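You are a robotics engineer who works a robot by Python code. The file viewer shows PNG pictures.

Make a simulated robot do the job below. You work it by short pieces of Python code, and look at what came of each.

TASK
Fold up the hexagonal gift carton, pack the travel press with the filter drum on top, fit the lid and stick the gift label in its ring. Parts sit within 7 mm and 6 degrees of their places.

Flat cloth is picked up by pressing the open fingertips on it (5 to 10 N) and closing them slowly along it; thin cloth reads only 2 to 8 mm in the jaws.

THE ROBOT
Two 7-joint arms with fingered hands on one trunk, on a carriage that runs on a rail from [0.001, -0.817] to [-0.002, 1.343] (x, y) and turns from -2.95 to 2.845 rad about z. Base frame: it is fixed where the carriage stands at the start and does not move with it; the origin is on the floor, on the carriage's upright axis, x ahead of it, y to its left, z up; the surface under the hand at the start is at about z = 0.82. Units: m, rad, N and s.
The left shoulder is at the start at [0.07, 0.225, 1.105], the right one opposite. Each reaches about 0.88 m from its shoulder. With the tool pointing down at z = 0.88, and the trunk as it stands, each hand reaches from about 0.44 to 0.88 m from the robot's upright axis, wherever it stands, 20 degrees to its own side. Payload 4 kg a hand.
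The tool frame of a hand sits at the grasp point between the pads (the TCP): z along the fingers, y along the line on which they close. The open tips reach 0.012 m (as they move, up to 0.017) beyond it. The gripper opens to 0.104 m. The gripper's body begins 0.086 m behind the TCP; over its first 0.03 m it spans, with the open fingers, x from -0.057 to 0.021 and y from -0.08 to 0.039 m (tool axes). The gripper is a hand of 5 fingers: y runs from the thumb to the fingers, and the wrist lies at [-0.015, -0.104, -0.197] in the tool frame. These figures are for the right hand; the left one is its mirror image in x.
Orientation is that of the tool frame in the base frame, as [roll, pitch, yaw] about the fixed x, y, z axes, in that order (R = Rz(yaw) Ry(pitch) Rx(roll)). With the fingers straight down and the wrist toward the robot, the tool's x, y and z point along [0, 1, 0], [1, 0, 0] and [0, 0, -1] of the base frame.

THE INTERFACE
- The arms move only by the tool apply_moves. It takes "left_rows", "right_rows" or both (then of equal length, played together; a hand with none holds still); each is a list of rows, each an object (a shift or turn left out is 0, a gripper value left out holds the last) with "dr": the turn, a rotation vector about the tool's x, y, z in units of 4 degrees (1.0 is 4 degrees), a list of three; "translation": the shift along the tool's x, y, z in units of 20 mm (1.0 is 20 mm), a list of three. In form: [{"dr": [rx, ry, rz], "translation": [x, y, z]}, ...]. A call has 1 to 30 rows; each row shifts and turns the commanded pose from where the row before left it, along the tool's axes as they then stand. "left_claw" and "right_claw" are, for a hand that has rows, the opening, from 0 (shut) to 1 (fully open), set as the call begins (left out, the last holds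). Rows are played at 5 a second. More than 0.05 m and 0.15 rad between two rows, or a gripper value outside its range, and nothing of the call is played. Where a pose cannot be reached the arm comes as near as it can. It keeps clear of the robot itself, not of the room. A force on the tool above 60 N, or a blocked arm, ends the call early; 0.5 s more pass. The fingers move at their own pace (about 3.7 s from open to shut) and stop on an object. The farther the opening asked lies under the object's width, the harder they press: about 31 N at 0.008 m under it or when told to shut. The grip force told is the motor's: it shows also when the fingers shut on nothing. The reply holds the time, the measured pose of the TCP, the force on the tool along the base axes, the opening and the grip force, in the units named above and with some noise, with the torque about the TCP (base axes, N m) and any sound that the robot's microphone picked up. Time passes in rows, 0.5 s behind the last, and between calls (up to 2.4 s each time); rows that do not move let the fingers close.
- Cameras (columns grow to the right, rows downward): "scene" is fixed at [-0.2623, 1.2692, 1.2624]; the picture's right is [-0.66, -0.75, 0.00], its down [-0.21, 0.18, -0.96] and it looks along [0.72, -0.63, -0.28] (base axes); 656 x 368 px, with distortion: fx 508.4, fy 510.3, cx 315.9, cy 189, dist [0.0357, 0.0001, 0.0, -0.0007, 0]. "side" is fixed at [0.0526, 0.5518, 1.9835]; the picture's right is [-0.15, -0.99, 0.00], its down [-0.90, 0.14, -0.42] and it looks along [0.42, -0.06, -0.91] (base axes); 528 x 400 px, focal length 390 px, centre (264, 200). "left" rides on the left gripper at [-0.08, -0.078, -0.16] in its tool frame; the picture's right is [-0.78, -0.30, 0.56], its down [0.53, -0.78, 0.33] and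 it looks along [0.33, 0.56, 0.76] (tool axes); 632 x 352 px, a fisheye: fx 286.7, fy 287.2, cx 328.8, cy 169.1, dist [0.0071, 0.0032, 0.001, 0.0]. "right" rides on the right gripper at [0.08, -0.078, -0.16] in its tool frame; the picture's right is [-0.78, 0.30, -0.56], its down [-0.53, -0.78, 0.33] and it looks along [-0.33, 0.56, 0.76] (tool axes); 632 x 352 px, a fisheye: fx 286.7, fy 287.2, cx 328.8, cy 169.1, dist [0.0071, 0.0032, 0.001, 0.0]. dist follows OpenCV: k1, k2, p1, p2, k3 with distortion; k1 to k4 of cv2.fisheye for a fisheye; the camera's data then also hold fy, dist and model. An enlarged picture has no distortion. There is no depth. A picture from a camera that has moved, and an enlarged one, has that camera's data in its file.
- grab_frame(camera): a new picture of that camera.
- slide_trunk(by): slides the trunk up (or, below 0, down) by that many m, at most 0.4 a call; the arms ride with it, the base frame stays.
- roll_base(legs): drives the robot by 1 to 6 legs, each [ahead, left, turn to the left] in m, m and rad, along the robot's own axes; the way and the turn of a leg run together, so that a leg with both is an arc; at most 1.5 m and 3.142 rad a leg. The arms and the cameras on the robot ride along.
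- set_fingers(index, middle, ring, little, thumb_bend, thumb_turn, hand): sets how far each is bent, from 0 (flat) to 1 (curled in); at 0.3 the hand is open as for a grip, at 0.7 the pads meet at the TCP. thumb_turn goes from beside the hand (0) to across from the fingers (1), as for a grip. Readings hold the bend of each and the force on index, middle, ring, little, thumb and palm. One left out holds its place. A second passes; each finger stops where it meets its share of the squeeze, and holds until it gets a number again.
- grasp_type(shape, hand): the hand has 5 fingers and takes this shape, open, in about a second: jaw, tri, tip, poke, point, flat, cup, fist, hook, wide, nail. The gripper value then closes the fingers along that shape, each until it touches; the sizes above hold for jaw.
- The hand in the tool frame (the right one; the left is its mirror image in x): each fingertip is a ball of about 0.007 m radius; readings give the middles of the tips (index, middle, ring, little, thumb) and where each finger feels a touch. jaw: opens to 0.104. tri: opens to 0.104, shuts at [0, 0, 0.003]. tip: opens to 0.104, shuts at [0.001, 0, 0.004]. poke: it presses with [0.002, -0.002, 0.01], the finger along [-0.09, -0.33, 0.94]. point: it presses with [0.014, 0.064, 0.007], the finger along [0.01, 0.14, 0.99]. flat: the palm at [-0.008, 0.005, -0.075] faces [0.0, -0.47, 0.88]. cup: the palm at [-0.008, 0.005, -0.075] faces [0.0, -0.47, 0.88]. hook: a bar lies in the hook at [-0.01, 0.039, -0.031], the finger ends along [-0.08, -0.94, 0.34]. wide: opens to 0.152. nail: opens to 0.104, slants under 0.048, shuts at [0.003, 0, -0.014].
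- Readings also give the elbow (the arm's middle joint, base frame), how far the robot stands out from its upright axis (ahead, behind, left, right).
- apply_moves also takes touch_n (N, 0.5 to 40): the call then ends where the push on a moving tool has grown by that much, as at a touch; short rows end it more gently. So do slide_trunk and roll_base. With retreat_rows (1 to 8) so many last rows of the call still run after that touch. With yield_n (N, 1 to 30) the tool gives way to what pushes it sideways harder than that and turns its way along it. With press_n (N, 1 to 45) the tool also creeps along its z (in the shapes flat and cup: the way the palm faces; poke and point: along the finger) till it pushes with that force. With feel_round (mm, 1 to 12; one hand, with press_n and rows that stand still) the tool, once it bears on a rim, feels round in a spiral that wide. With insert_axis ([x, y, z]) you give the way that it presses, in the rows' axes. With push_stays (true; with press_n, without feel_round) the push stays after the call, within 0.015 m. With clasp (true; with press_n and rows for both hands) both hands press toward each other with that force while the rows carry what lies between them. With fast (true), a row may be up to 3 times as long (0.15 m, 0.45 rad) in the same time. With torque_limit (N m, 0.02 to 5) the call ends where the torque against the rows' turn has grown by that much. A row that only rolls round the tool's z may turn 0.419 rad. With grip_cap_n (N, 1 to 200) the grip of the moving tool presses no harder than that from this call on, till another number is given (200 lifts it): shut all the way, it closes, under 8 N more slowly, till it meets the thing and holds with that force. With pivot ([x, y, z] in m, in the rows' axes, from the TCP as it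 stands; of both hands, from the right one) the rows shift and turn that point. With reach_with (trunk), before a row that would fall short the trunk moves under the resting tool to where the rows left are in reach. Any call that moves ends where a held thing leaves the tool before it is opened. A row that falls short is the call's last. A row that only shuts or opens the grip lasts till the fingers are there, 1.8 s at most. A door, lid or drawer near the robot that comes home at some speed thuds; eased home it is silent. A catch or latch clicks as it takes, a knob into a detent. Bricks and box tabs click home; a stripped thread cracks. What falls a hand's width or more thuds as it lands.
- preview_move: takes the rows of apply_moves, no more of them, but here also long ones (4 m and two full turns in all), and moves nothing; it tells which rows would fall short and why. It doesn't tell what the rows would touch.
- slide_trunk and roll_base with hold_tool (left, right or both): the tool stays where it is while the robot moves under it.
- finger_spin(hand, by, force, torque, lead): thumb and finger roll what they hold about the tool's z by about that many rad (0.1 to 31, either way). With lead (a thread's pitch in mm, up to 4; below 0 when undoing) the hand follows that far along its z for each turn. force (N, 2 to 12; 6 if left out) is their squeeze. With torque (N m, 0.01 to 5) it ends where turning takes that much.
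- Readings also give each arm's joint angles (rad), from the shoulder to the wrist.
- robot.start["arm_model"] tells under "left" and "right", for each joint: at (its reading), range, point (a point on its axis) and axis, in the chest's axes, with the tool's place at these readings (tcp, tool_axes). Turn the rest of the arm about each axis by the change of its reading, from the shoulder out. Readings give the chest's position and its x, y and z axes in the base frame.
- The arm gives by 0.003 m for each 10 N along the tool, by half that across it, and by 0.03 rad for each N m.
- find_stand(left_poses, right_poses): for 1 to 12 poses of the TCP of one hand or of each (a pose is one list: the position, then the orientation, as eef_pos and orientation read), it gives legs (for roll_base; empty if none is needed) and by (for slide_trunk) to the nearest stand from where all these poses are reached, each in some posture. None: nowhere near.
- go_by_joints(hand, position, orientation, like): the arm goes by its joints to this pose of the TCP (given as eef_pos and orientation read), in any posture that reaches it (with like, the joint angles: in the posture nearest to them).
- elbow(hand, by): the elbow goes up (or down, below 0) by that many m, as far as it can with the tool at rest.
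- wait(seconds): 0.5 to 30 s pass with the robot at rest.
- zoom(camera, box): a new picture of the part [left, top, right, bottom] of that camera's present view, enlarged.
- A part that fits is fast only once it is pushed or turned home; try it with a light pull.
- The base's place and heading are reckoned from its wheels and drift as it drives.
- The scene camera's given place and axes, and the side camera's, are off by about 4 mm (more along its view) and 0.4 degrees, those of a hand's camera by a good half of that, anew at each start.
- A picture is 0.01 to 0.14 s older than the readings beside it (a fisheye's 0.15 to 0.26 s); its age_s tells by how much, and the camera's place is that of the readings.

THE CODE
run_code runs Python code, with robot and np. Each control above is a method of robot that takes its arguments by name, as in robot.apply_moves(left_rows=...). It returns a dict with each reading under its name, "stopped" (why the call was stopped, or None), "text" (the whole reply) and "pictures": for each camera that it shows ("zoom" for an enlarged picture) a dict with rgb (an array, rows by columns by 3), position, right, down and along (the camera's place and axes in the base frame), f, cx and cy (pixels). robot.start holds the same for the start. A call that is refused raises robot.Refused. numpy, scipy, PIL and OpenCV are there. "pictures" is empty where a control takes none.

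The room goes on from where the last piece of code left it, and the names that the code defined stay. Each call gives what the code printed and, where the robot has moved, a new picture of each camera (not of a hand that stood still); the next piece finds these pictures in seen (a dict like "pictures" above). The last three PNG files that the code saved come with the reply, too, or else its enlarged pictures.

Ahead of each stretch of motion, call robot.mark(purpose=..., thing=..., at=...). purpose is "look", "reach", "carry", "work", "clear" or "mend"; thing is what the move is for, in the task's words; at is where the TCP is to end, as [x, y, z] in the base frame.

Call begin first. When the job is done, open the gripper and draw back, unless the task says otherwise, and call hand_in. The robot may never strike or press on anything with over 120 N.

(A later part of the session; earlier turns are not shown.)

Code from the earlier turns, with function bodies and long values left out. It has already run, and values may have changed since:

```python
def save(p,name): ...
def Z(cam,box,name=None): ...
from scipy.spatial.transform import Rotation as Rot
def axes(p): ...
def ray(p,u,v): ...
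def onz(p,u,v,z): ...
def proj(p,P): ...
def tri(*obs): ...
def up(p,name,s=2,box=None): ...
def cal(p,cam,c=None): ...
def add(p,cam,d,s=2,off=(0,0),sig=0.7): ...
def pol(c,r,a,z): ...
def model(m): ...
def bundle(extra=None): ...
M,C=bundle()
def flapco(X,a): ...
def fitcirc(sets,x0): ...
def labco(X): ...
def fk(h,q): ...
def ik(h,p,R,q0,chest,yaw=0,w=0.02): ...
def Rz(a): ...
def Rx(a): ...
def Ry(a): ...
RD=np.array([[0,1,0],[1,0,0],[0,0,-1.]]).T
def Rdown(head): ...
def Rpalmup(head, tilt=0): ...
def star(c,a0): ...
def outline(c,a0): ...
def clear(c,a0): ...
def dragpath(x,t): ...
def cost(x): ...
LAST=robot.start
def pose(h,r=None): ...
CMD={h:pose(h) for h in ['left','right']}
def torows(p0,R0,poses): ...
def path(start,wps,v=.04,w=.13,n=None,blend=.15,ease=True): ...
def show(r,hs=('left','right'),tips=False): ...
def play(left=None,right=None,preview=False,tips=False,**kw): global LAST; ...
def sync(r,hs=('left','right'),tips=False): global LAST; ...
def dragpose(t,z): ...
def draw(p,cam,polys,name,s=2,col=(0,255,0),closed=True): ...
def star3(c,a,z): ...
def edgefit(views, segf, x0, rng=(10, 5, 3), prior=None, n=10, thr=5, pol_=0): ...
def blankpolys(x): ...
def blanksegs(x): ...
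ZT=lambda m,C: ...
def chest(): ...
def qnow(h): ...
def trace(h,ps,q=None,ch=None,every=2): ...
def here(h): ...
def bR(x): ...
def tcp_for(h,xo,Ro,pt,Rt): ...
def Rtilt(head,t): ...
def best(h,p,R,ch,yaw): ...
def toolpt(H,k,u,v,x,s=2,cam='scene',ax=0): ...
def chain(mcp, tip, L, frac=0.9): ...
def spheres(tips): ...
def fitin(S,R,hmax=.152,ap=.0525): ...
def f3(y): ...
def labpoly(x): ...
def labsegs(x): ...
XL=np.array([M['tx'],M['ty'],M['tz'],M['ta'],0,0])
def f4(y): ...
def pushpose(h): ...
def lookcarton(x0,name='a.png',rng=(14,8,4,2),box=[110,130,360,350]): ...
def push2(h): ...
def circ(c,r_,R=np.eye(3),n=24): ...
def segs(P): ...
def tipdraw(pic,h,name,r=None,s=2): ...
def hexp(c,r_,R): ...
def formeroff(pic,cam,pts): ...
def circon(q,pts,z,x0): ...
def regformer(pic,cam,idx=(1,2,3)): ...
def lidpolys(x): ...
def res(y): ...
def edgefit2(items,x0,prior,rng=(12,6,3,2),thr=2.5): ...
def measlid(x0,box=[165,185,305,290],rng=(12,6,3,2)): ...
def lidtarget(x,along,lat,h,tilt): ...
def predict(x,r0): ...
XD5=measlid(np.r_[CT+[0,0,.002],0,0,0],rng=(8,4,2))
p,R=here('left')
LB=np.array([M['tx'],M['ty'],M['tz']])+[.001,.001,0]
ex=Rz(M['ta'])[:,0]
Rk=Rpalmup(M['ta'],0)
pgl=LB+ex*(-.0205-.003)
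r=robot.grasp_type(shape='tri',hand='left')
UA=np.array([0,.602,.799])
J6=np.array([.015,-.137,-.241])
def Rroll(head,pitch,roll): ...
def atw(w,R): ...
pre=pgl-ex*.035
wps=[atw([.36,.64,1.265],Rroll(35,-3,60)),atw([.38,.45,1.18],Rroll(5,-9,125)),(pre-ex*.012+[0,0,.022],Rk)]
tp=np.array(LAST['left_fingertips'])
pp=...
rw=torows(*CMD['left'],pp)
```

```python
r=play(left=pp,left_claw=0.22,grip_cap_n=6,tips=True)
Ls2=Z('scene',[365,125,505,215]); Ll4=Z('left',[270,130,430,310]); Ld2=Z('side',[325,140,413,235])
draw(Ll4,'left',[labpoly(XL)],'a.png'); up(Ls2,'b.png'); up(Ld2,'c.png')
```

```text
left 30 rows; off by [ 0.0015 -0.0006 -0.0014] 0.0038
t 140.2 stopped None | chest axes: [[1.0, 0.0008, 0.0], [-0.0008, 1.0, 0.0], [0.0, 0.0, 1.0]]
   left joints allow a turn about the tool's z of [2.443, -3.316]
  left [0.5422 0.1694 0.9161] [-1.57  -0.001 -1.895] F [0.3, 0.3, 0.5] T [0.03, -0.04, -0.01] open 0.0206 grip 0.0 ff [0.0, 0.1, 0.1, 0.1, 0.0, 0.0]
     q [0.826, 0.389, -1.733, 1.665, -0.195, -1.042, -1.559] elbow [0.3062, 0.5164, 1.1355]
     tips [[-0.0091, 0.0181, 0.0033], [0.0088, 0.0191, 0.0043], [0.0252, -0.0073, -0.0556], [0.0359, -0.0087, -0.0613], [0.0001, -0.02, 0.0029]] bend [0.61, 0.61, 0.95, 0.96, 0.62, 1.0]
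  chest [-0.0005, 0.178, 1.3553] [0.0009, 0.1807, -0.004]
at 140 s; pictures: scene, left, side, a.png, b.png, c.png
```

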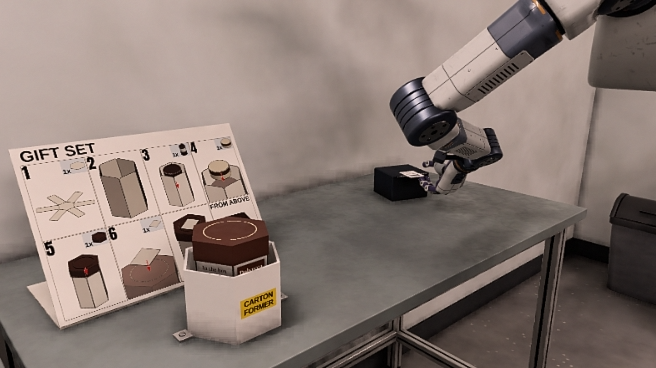

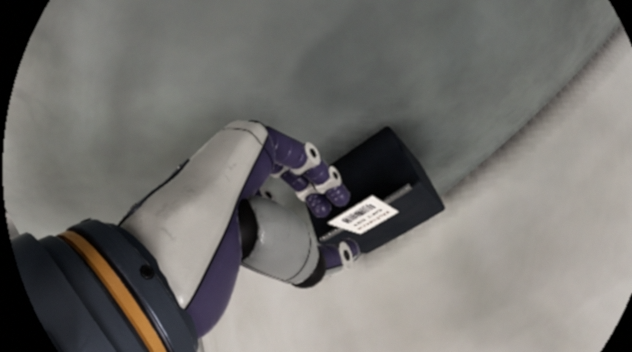

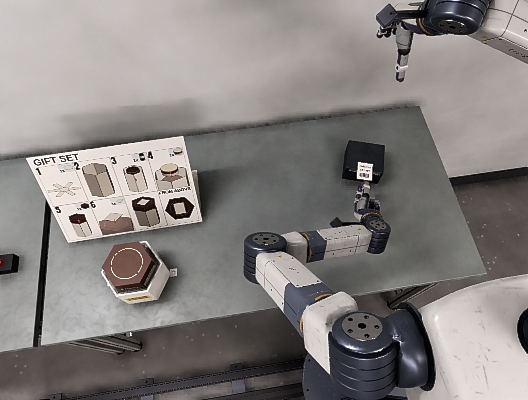

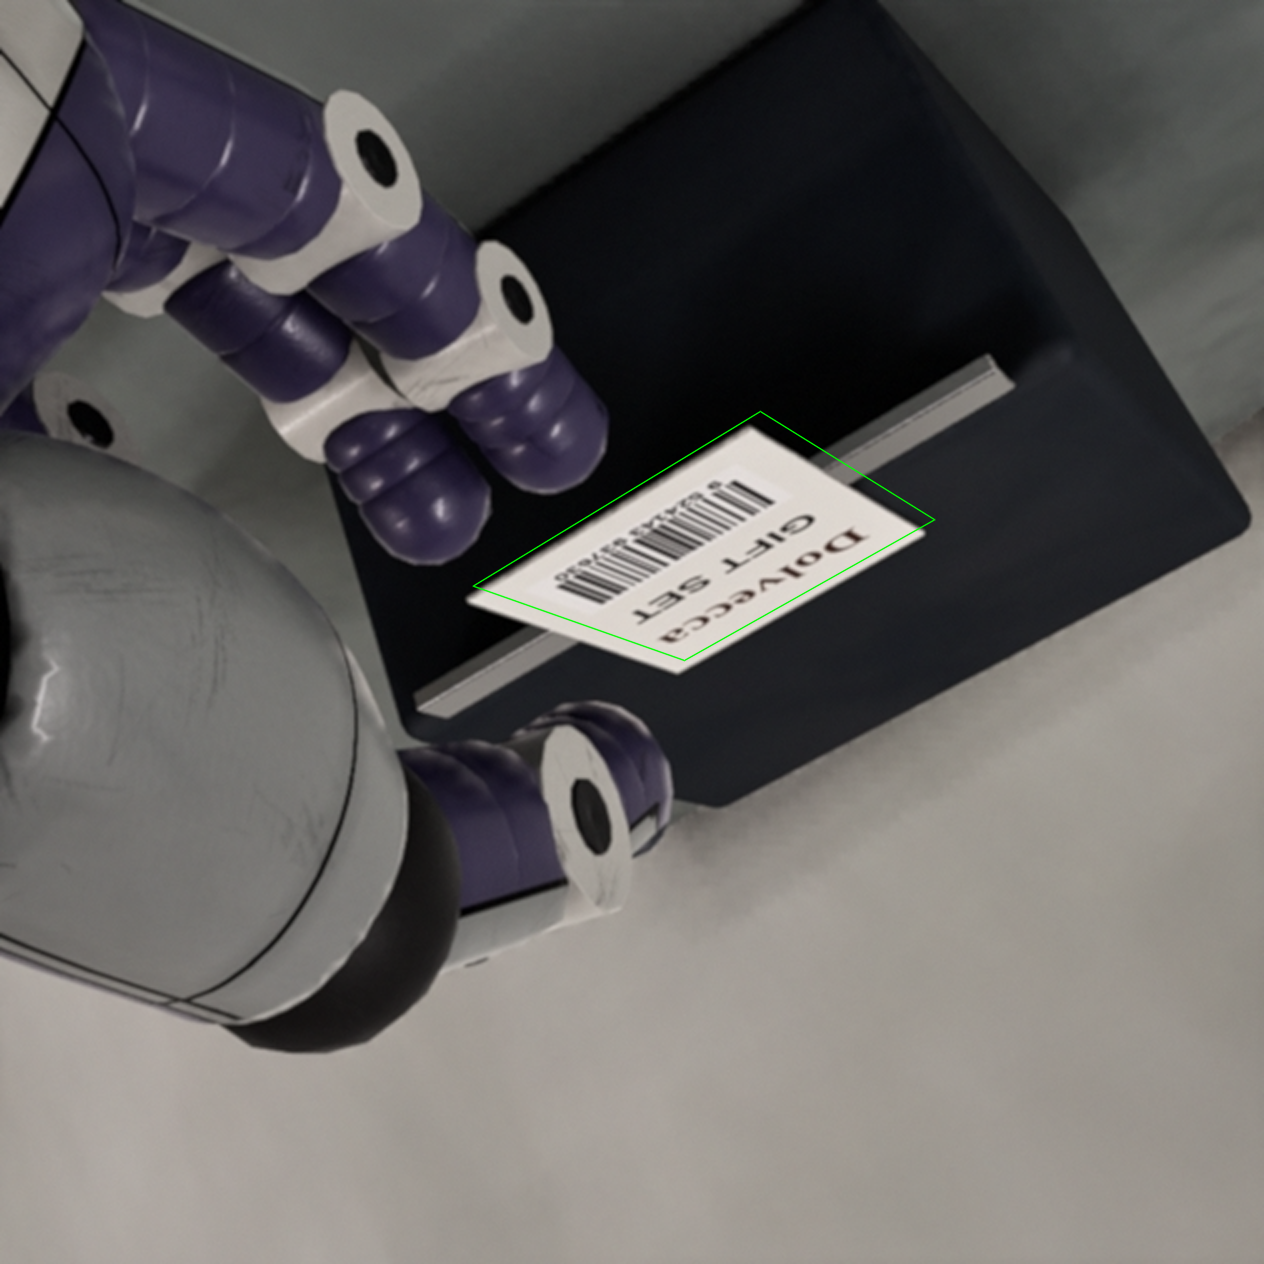

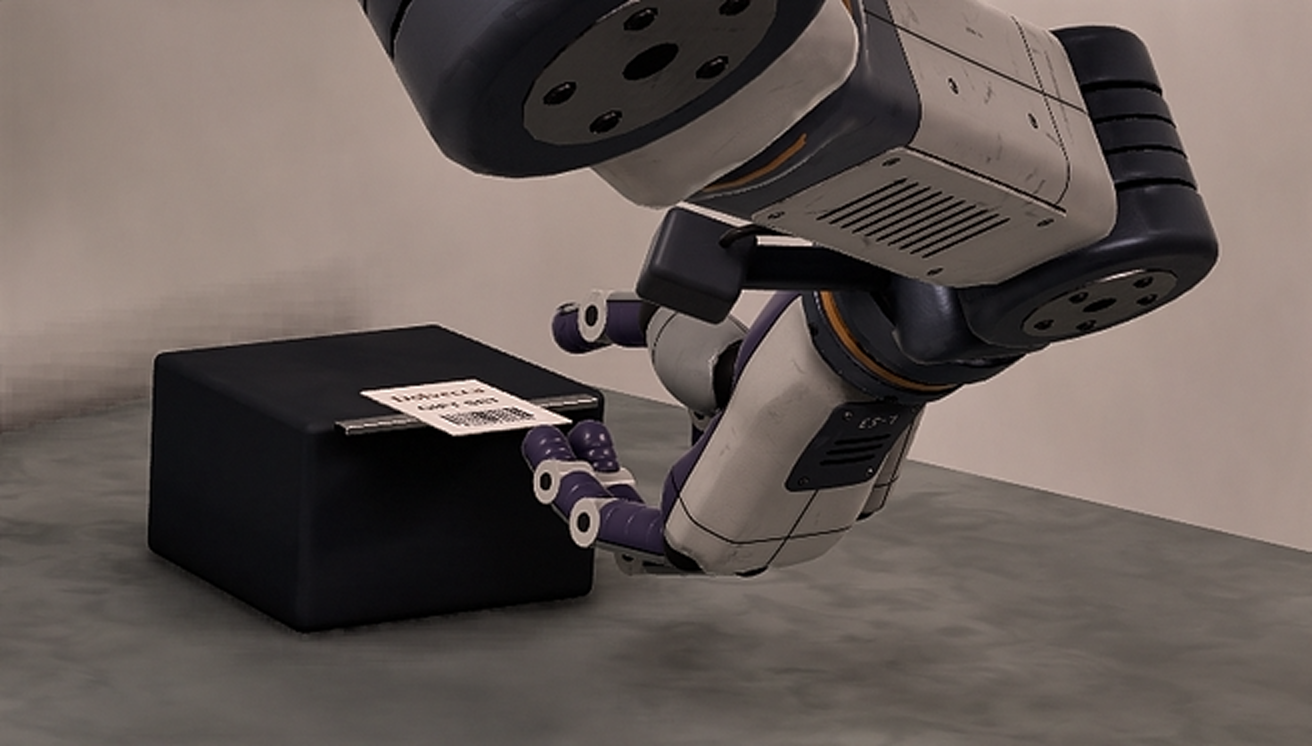

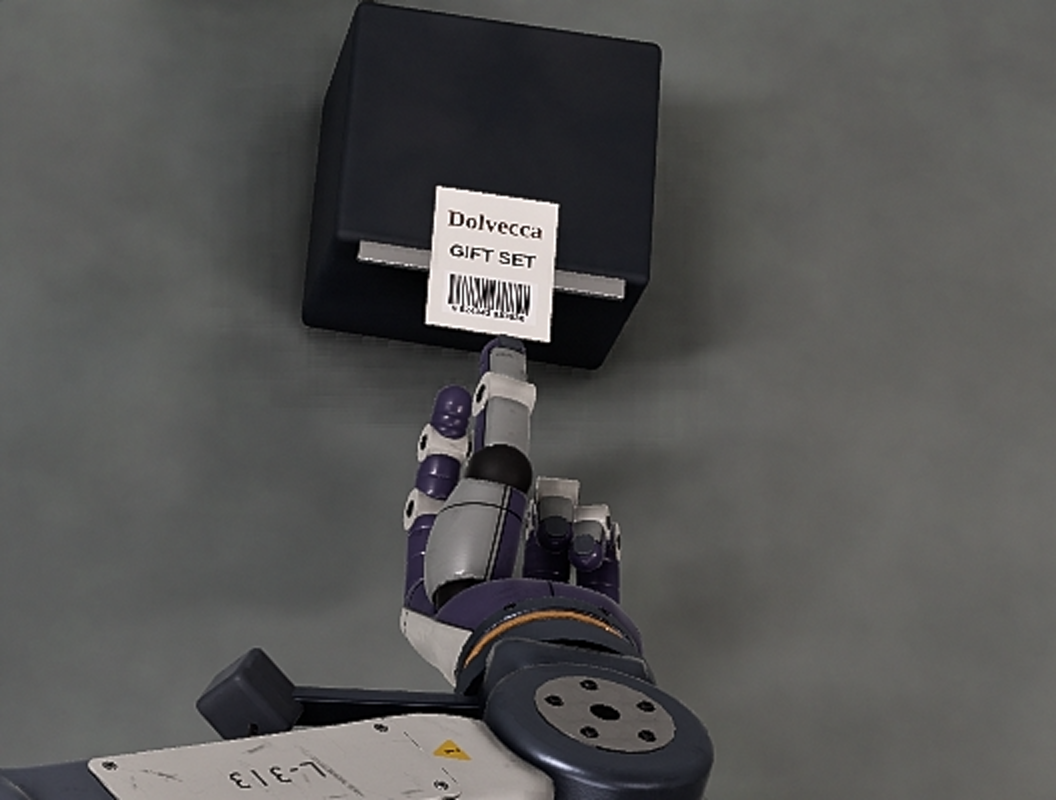

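```python
p,R=pose('left'); tp=np.array(LAST['left_fingertips'])
for i,a,b in [(0,(546,448),(452,402)),(4,(577,329),(503,358))]:
    X,e=tri((cal(Ls2,'scene'),a[0]/2,a[1]/2),(cal(Ld2,'side'),b[0]/2,b[1]/2)); print('reported minus seen',p+R@tp[i]-X,e)
q=cal(Ll4,'left')
for i,uv in [(0,(545,430)),(1,(428,502)),(4,(598,776))]:
    o,d=ray(q,uv[0]/2,uv[1]/2); c=p+R@tp[i]; print('tip seen minus reported (hand cam)',o+d*((c-o)@d)-c)
x=edgefit([q],lambda y:labsegs(np.r_[y,0,0]),XL[:4],rng=(14,6,3),prior=[.003,.003,.003,2]); print(x-XL[:4]); XLl=x
```

```text
reported minus seen [-0.0012 -0.0001 -0.0004] [0.0006624870406429586, 0.0006624870406431403]
reported minus seen [-0.0014  0.0003 -0.0013] [0.0003124258593989625, 0.00031242585939901307]
tip seen minus reported (hand cam) [ 0.0006 -0.0013  0.0025]
tip seen minus reported (hand cam) [ 0.0007 -0.0011  0.0025]
tip seen minus reported (hand cam) [ 0.0008 -0.0002  0.0023]
fit pts [40] median res 0.24
[-0.0015 -0.0014  0.0016 -0.0501]
at 140 s; pictures: none, as the robot has not moved
```

```python
LB=XL[:3]+[-.0017,-.0002,-.0008]; pgl=LB-ex*.024-[0,0,.0005]
pp=path(here('left'),[(pgl-ex*.028,Rk),(pgl,Rk)],v=.009,blend=.08)
r=play(left=pp,tips=True)
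Ls2=Z('scene',[370,140,480,205]); Ll4=Z('left',[270,130,430,310]); up(Ls2,'a.png'); save(Ll4,'b.png')
```

```text
left 8 rows; off by [0.0021 0.0004 0.0015] 0.0027
t 142.0 stopped None | chest axes: [[1.0, 0.0007, -0.0001], [-0.0007, 1.0, 0.0001], [0.0001, -0.0001, 1.0]]
   left joints allow a turn about the tool's z of [1.745, -2.618]
  left [0.5841 0.1542 0.8957] [-1.571 -0.001 -1.901] F [0.2, 0.4, -0.2] T [-0.02, -0.01, 0.0] open 0.0206 grip 0.0 ff [0.0, 0.0, 0.0, 0.0, 0.0, 0.0]
     q [0.84, 0.302, -1.719, 1.461, -0.171, -0.911, -1.557] elbow [0.311, 0.4878, 1.1313]
     tips [[-0.0091, 0.0181, 0.0033], [0.0088, 0.0191, 0.0043], [0.0252, -0.0073, -0.0556], [0.0359, -0.0087, -0.0613], [0.0001, -0.02, 0.0029]] bend [0.61, 0.61, 0.95, 0.96, 0.62, 1.0]
  chest [-0.0004, 0.1778, 1.3553] [0.0009, 0.1807, -0.004]
at 142 s; pictures: scene, left, side, a.png, b.png
```

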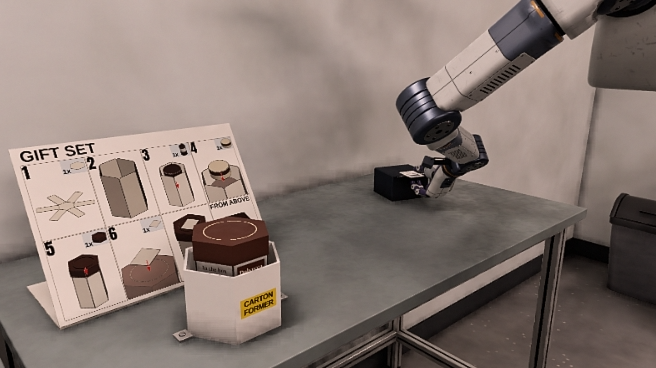

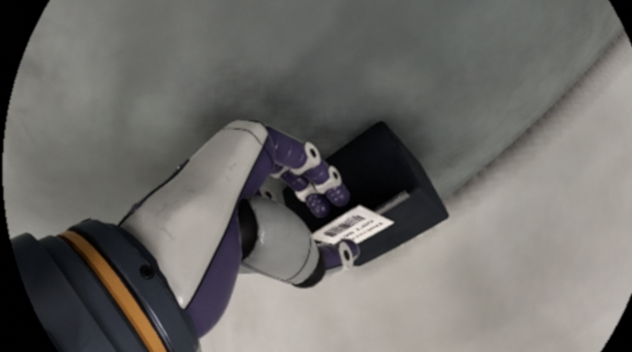

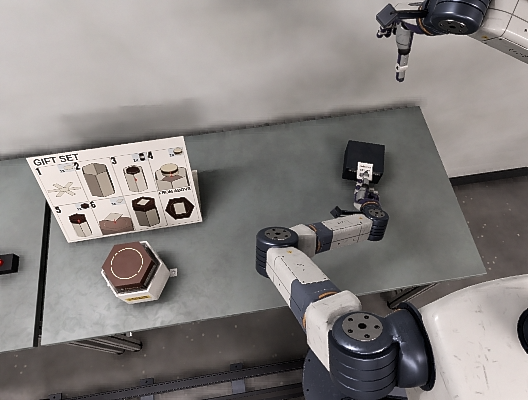

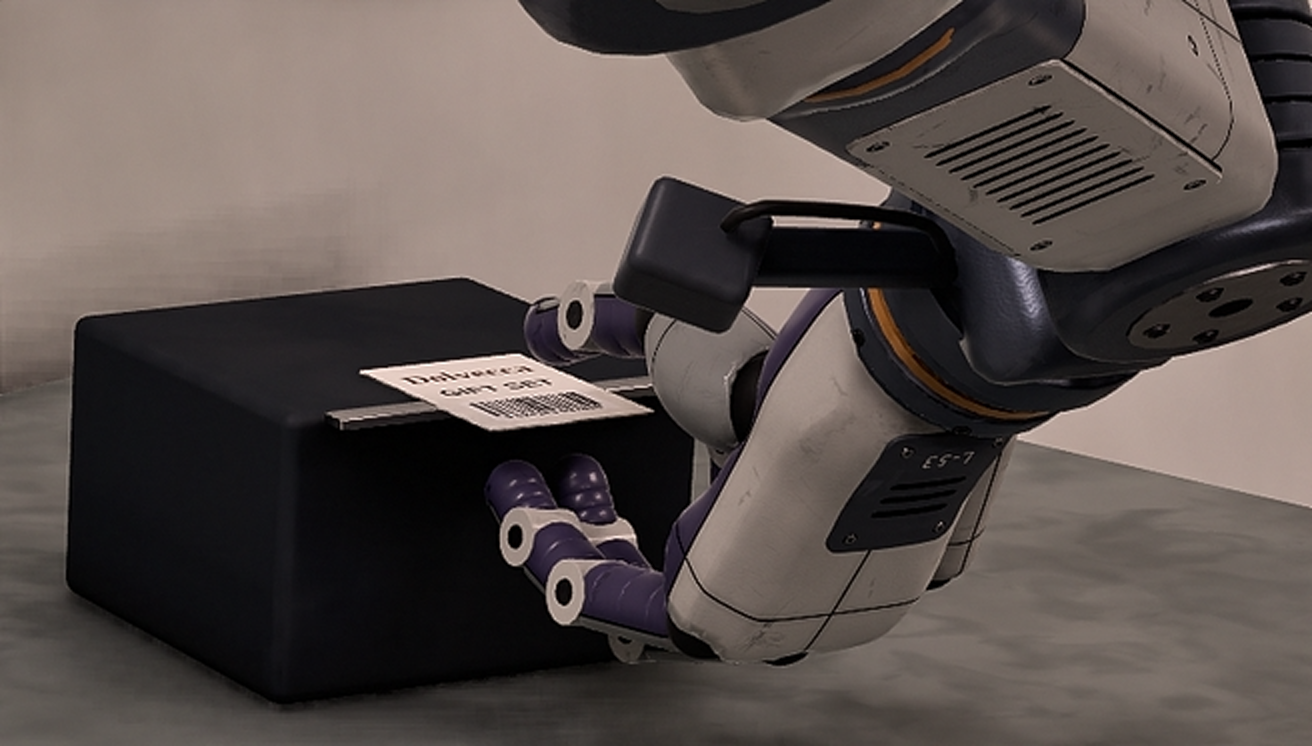

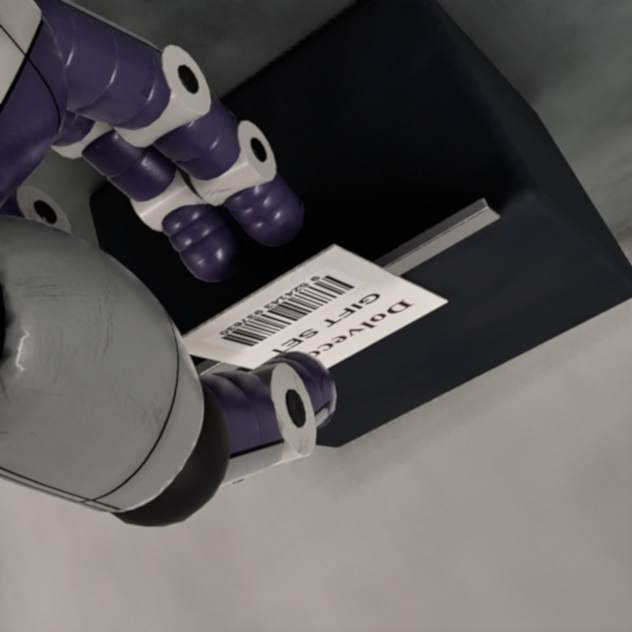

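```python
p,R=here('left'); t_=p-ex*.0015-[0,0,.001]
r=play(left=[(t_,R)]*7,left_claw=0.0,grip_cap_n=6,tips=True)
Ls2=Z('scene',[370,140,480,205]); Ll4=Z('left',[280,150,420,290]); Ld2=Z('side',[325,140,413,206]); up(Ls2,'a.png'); save(Ll4,'b.png'); draw(Ld2,'side',[labpoly(XL)],'c.png')
```

```text
left 7 rows; off by [ 0.      0.0022 -0.0004] 0.001
t 143.9 stopped None | chest axes: [[1.0, 0.0008, -0.0002], [-0.0008, 1.0, -0.0001], [0.0002, 0.0001, 1.0]]
   left_mean force [0.22, 0.19, -0.18]
   left_touch [[-0.0058, -0.0003, 0.0036], [0.0083, -0.0008, 0.0043], None, None, [0.0002, -0.0003, 0.0032]]
   right_mean force [0.11, 0.14, 0.01]
   left joints allow a turn about the tool's z of [1.745, -2.618]
  left [0.5827 0.1569 0.8943] [-1.571 -0.001 -1.902] F [0.0, 0.8, 0.1] T [0.02, 0.05, 0.0] open 0.0 grip 6.0 ff [3.8, 3.8, 0.0, 0.1, 6.5, 0.1]
     q [0.838, 0.305, -1.719, 1.463, -0.175, -0.911, -1.557] elbow [0.3127, 0.4878, 1.1338]
     tips [[-0.0087, 0.0033, 0.0043], [0.0089, 0.0038, 0.0046], [0.0252, -0.0067, -0.062], [0.0356, -0.0079, -0.0672], [0.0, -0.0076, 0.0031]] bend [0.7, 0.71, 1.0, 1.0, 0.7, 1.0]
  chest [-0.0003, 0.1781, 1.3553] [0.0009, 0.1808, -0.004]
at 144 s; pictures: scene, left, side, a.png, b.png, c.png
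```

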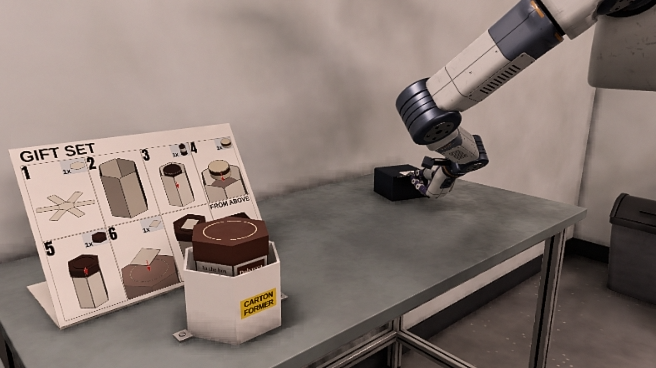

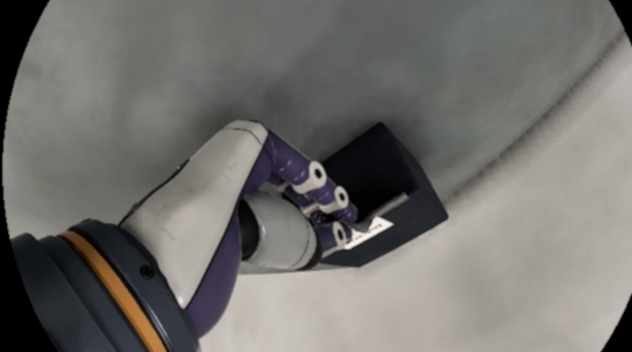

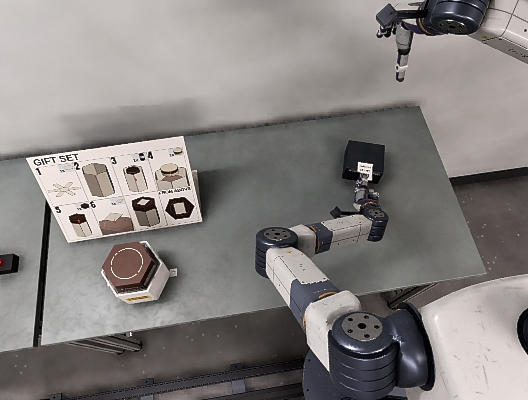

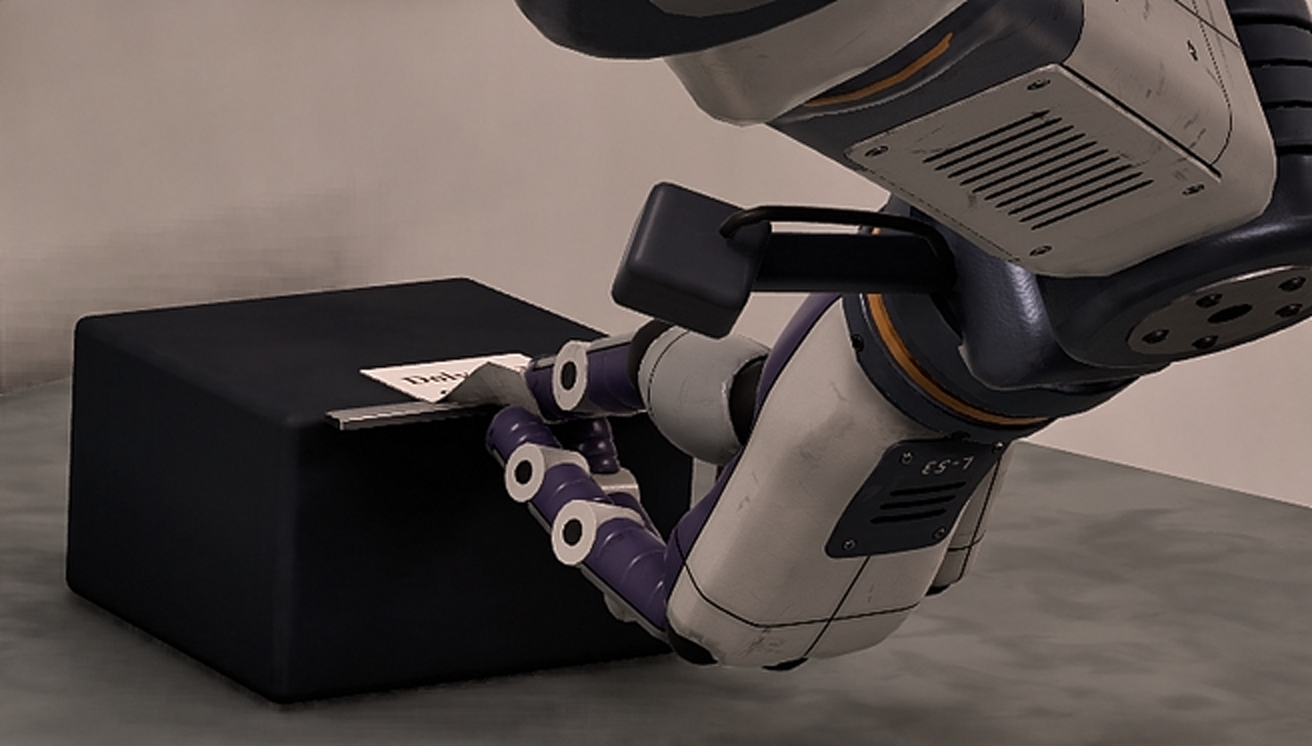

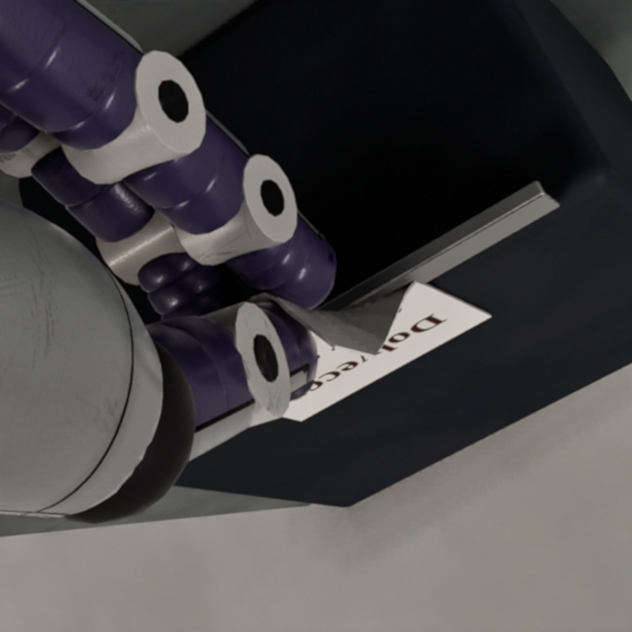

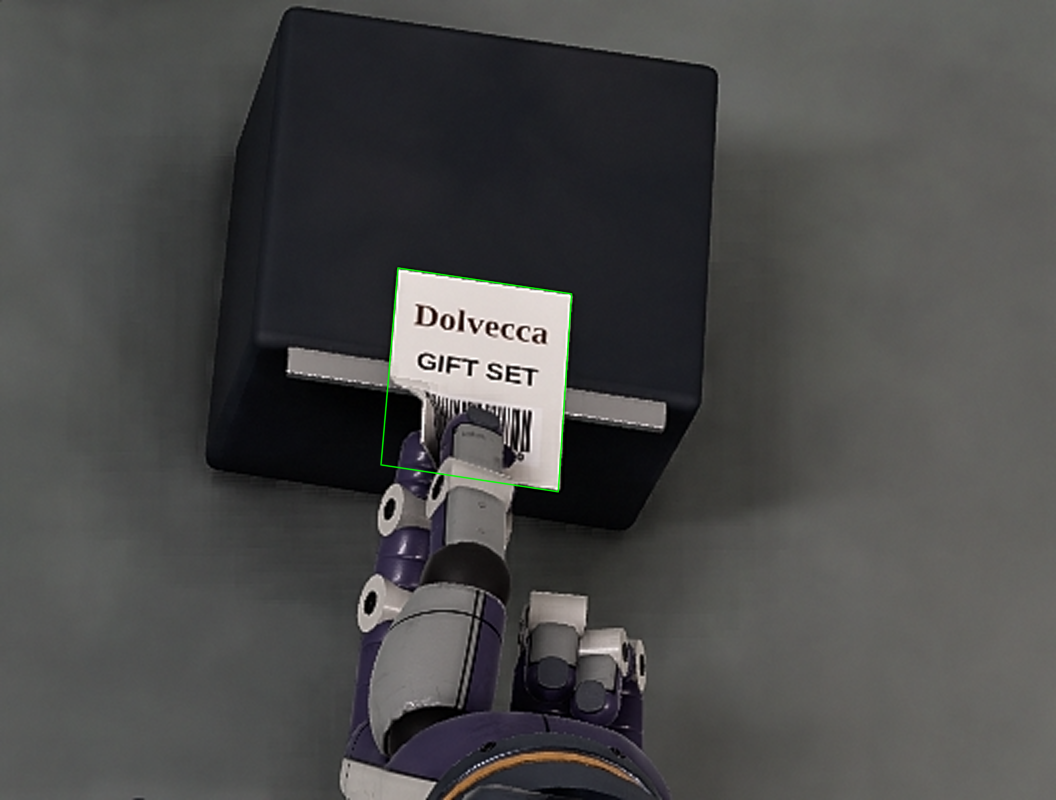

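```python
robot.mark(purpose='mend',thing='gift label: regrip with two fingertips',at=[float(v) for v in pgl])
p,R=here('left')
r=play(left=[(p,R)]*3,left_claw=0.25,tips=True)
Ls2=Z('scene',[370,140,480,205]); Ll4=Z('left',[280,150,420,290]); Ld2=Z('side',[325,140,413,206]); draw(Ls2,'scene',[labpoly(XL)],'a.png'); save(Ll4,'b.png'); draw(Ld2,'side',[labpoly(XL)],'c.png')
```

```text
left 3 rows; off by [-0.0015 -0.0007  0.0016] 0.0
t 145.7 stopped None | chest axes: [[1.0, 0.0008, 0.0001], [-0.0008, 1.0, 0.0003], [-0.0001, -0.0003, 1.0]]
   left_mean force [1.37, -0.51, 1.2]
   right_mean force [0.12, -0.05, -0.13]
   left joints allow a turn about the tool's z of [1.745, -2.618]
  left [0.5812 0.1562 0.8959] [-1.571 -0.001 -1.902] F [0.4, -0.7, 0.4] T [0.02, -0.01, 0.01] open 0.0263 grip 0.0 ff [0.0, 0.0, 0.1, 0.0, 0.0, 0.0]
     q [0.836, 0.305, -1.719, 1.464, -0.175, -0.913, -1.557] elbow [0.3127, 0.4878, 1.1338]
     tips [[-0.0088, 0.0213, 0.0043], [0.0078, 0.0197, 0.0037], [0.0235, -0.0085, -0.0547], [0.0354, -0.0078, -0.0613], [0.0, -0.0214, 0.0028]] bend [0.59, 0.6, 0.95, 0.96, 0.6, 1.0]
  chest [-0.0007, 0.1776, 1.3553] [0.0009, 0.1807, -0.004]
at 146 s; pictures: scene, left, side, a.png, b.png, c.png
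```

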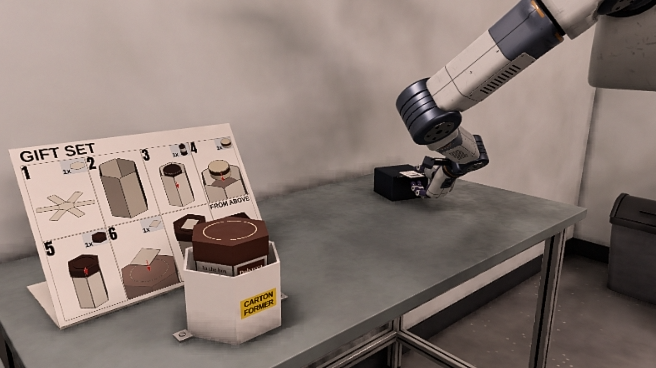

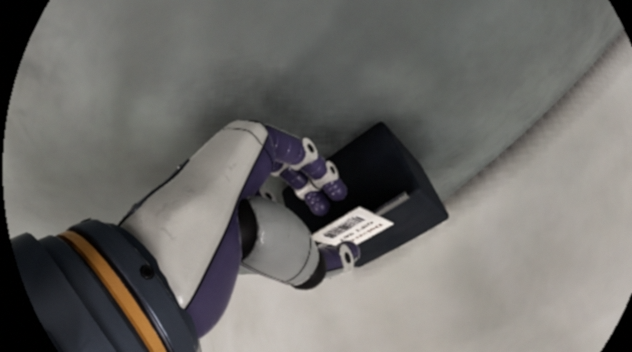

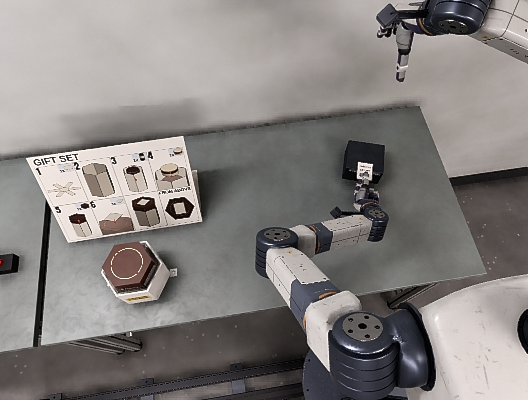

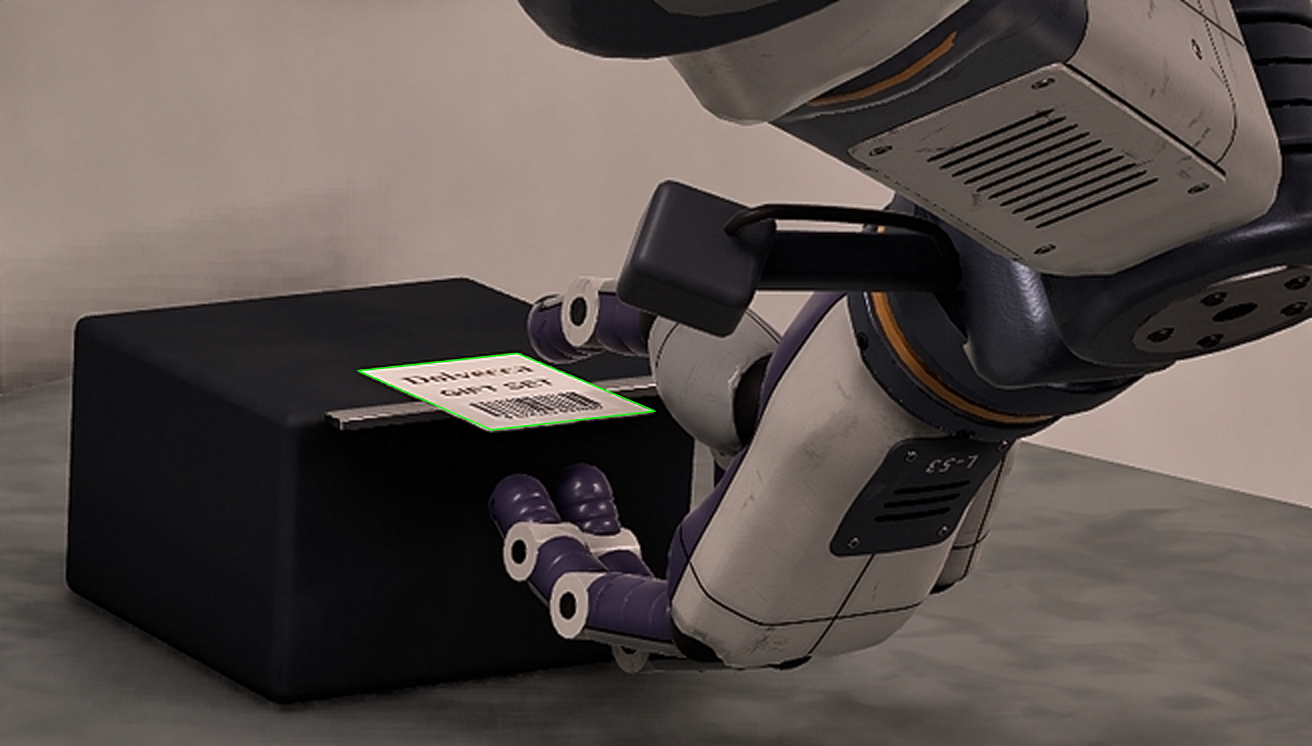

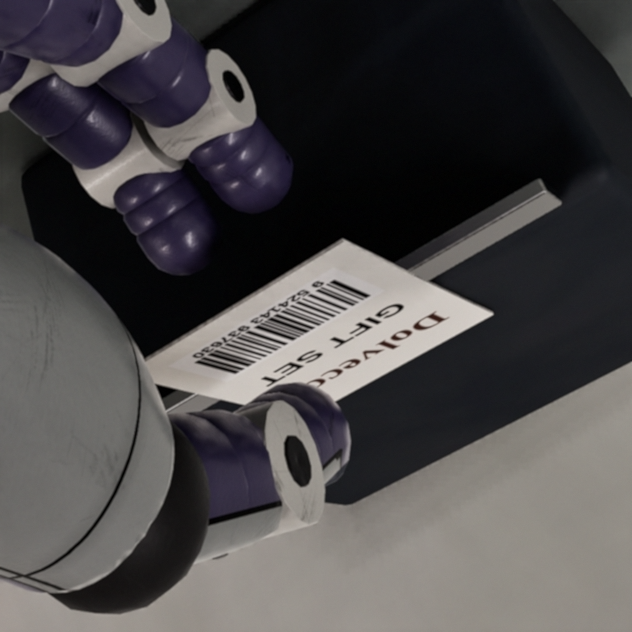

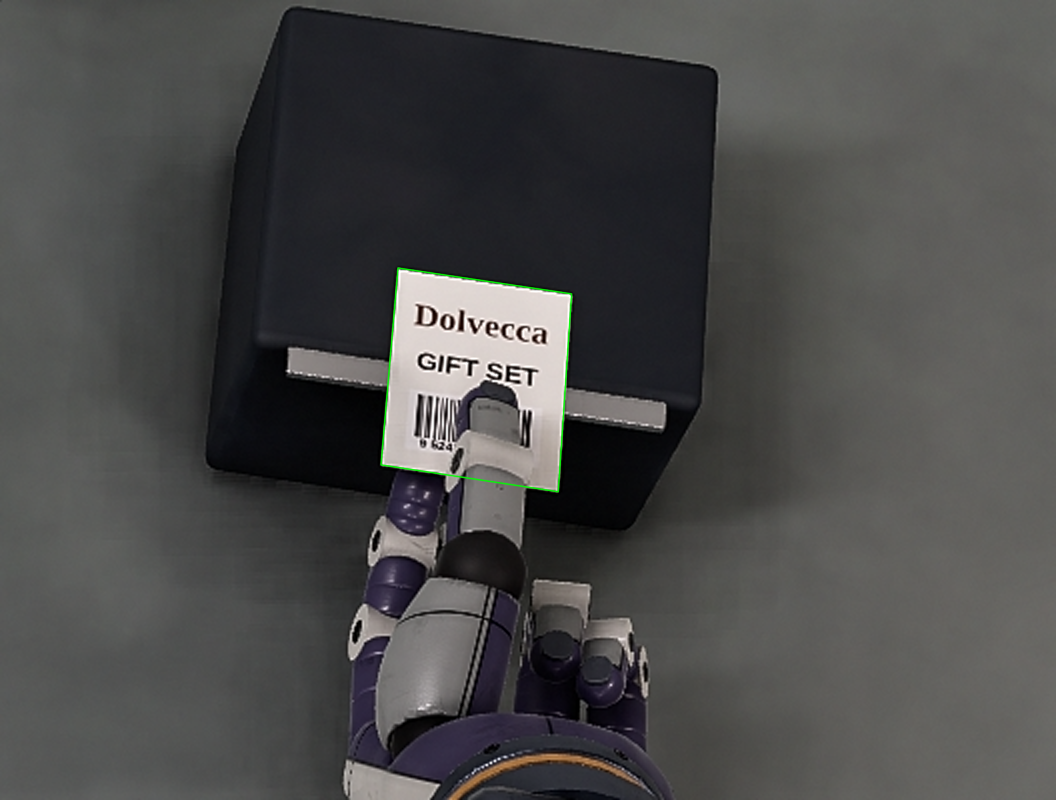

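```python
r=play(left=path(here('left'),[(pgl-ex*.022+[0,0,.003],Rk)],n=3))
r=robot.grasp_type(shape='tip',hand='left'); sync(r,['left'],tips=True)
tg=pgl+[0,0,.0003]
r=play(left=path(here('left'),[(tg,Rk)],n=13),left_claw=0.16,grip_cap_n=200,tips=True)
p,R=pose('left'); print(Rz(-M['ta'])@(p-LB))
Ls2=Z('scene',[370,140,480,205]); Ll4=Z('left',[280,150,420,290]); up(Ls2,'a.png'); save(Ll4,'b.png')
```

```text
left 3 rows; off by [ 0.0006 -0.0012 -0.0002] 0.0048
t 146.8 stopped None | chest axes: [[1.0, 0.0007, -0.0001], [-0.0007, 1.0, 0.0001], [0.0001, -0.0001, 1.0]]
   left joints allow a turn about the tool's z of [1.92, -2.793]
  left [0.5618 0.1597 0.897 ] [-1.572 -0.003 -1.895] F [-0.2, 0.7, -1.1] T [0.0, -0.01, -0.03] open 0.0261 grip 0.2 ff [0.0, 0.0, 0.0, 0.0, 0.0, 0.1]
     q [0.813, 0.332, -1.724, 1.532, -0.202, -0.969, -1.546] elbow [0.3056, 0.4941, 1.1272]
  chest [-0.0004, 0.1778, 1.3553] [0.0009, 0.1807, -0.004]
t 147.7 stopped None | chest axes: [[1.0, 0.0008, 0.0], [-0.0008, 1.0, 0.0], [0.0, 0.0, 1.0]]
  left [0.5613 0.16   0.897 ] [-1.571 -0.003 -1.893] F [-0.4, -0.2, 0.1] T [0.01, -0.01, 0.0] open 0.0987 grip 0.0 ff [0.1, 0.0, 0.0, 0.0, 0.0, 0.0]
     q [0.813, 0.332, -1.724, 1.534, -0.204, -0.969, -1.545] elbow [0.3056, 0.4941, 1.1272]
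     tips [[-0.0012, 0.0584, 0.0024], [0.0085, -0.0039, -0.0445], [0.0235, -0.0085, -0.0547], [0.0354, -0.0078, -0.0613], [0.0001, -0.0588, 0.0011]] bend [0.3, 0.92, 0.95, 0.96, 0.34, 0.97]
  chest [-0.0006, 0.178, 1.3553] [0.0009, 0.1807, -0.004]
left 13 rows; off by [-0.001   0.0004  0.0004] 0.004
t 151.7 stopped None | chest axes: [[1.0, 0.0007, 0.0], [-0.0007, 1.0, 0.0], [0.0, 0.0, 1.0]]
   left joints allow a turn about the tool's z of [1.745, -2.618]
  left [0.581  0.1542 0.8949] [-1.571 -0.002 -1.902] F [0.1, 0.1, -0.4] T [0.01, -0.02, -0.01] open 0.015 grip 0.0 ff [0.0, 0.0, 0.0, 0.0, 0.0, 0.0]
     q [0.834, 0.3, -1.716, 1.457, -0.176, -0.913, -1.559] elbow [0.3154, 0.487, 1.1307]
     tips [[-0.0019, 0.0138, 0.0041], [0.009, -0.0038, -0.0464], [0.0235, -0.0066, -0.055], [0.0356, -0.0084, -0.0622], [-0.0009, -0.0161, 0.0026]] bend [0.64, 0.93, 0.95, 0.96, 0.64, 1.0]
  chest [-0.0005, 0.178, 1.3553] [0.0009, 0.1807, -0.004]
[-0.0251  0.0001  0.0002]
at 152 s; pictures: scene, left, side, a.png, b.png
```

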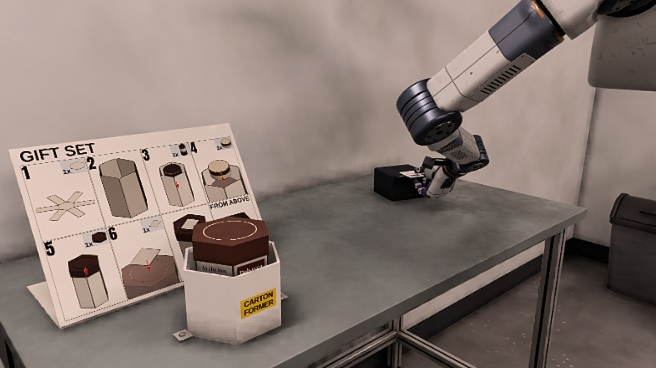

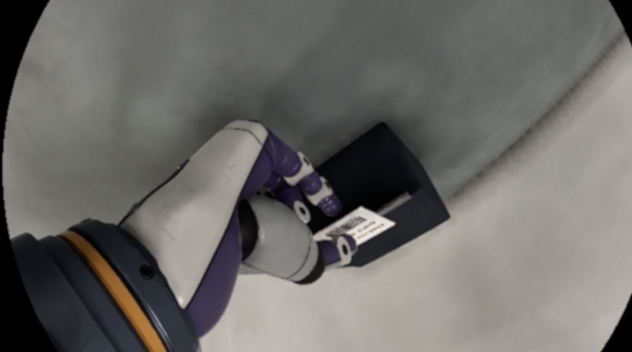

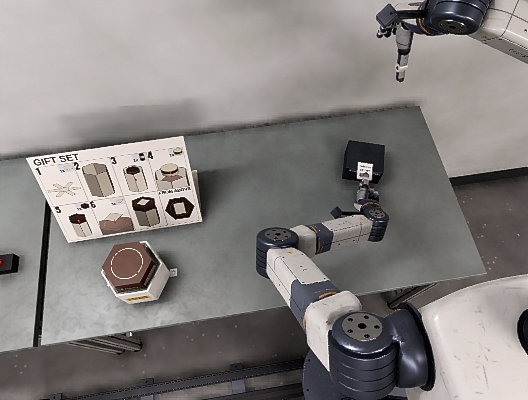

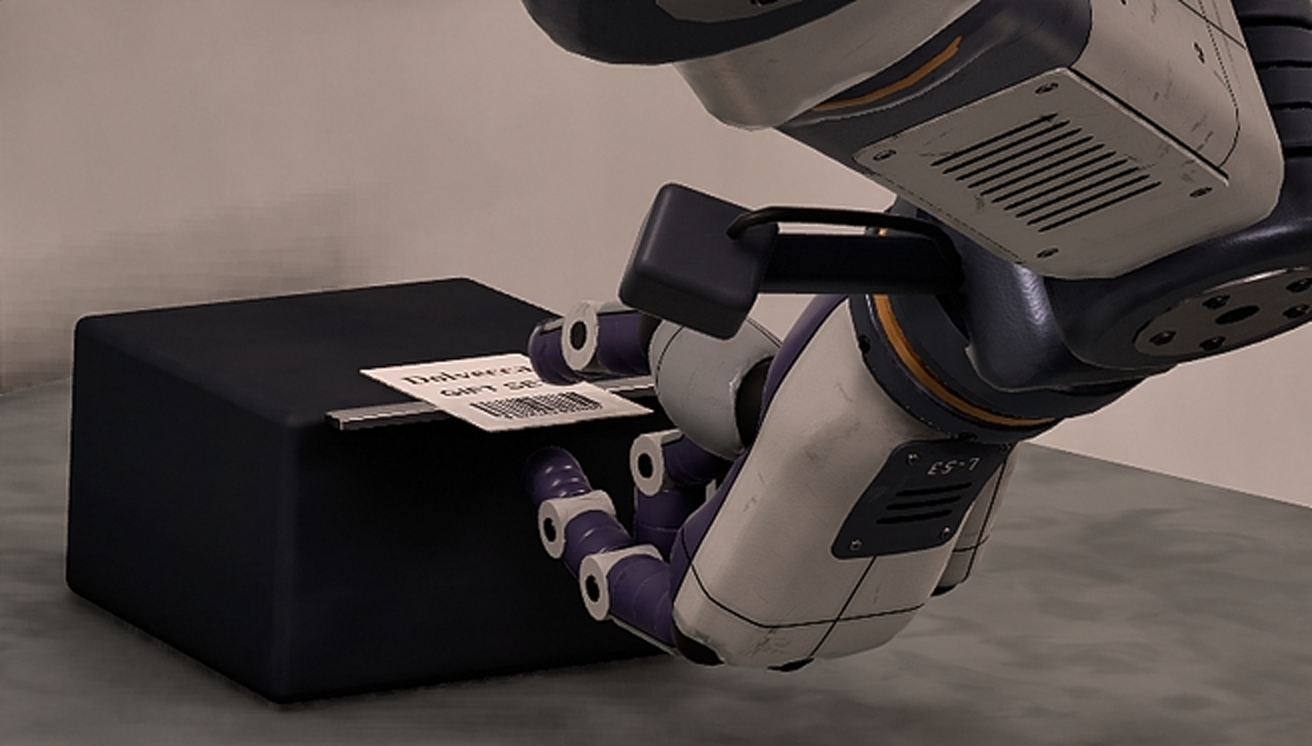

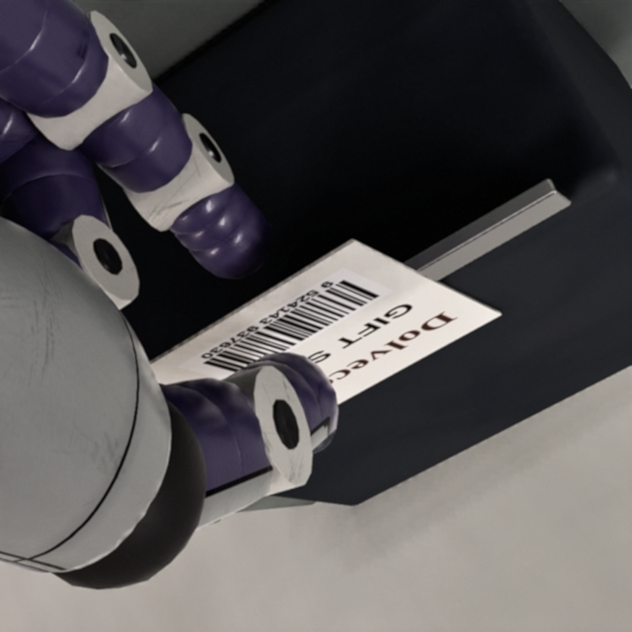

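```python
robot.mark(purpose='reach',thing='gift label',at=[float(v) for v in pgl])
p,R=here('left')
r=play(left=[(p,R)]*5,left_claw=0.0,grip_cap_n=7,tips=True)
Ls2=Z('scene',[370,140,480,205]); Ll4=Z('left',[280,150,420,290]); Ld2=Z('side',[325,140,413,206]); up(Ls2,'a.png'); save(Ll4,'b.png'); save(Ld2,'c.png')
```

```text
left 5 rows; off by [ 0.0009 -0.0006 -0.001 ] 0.0014
t 153.6 stopped None | chest axes: [[1.0, 0.0007, -0.0001], [-0.0007, 1.0, 0.0002], [0.0001, -0.0002, 1.0]]
   left_mean force [0.21, -0.5, 0.15]
   left_touch [[-0.0022, 0.0007, 0.0039], None, None, None, [0.0002, -0.0008, 0.0034]]
   right_mean force [0.11, -0.13, 0.05]
   left joints allow a turn about the tool's z of [1.745, -2.618]
  left [0.5819 0.1536 0.8939] [-1.571 -0.003 -1.901] F [0.7, -0.9, 0.0] T [0.0, 0.0, -0.05] open 0.0001 grip 7.2 ff [5.3, 0.0, 0.1, 0.0, 5.4, 0.0]
     q [0.834, 0.3, -1.716, 1.457, -0.176, -0.911, -1.559] elbow [0.3154, 0.487, 1.1307]
     tips [[-0.0019, 0.0048, 0.0035], [0.0083, -0.0036, -0.0562], [0.0255, -0.0064, -0.0626], [0.036, -0.0063, -0.0692], [0.0001, -0.0061, 0.0032]] bend [0.7, 0.99, 1.0, 1.0, 0.7, 1.0]
  chest [-0.0004, 0.1777, 1.3553] [0.0009, 0.1807, -0.004]
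at 154 s; pictures: scene, left, side, a.png, b.png, c.png
```

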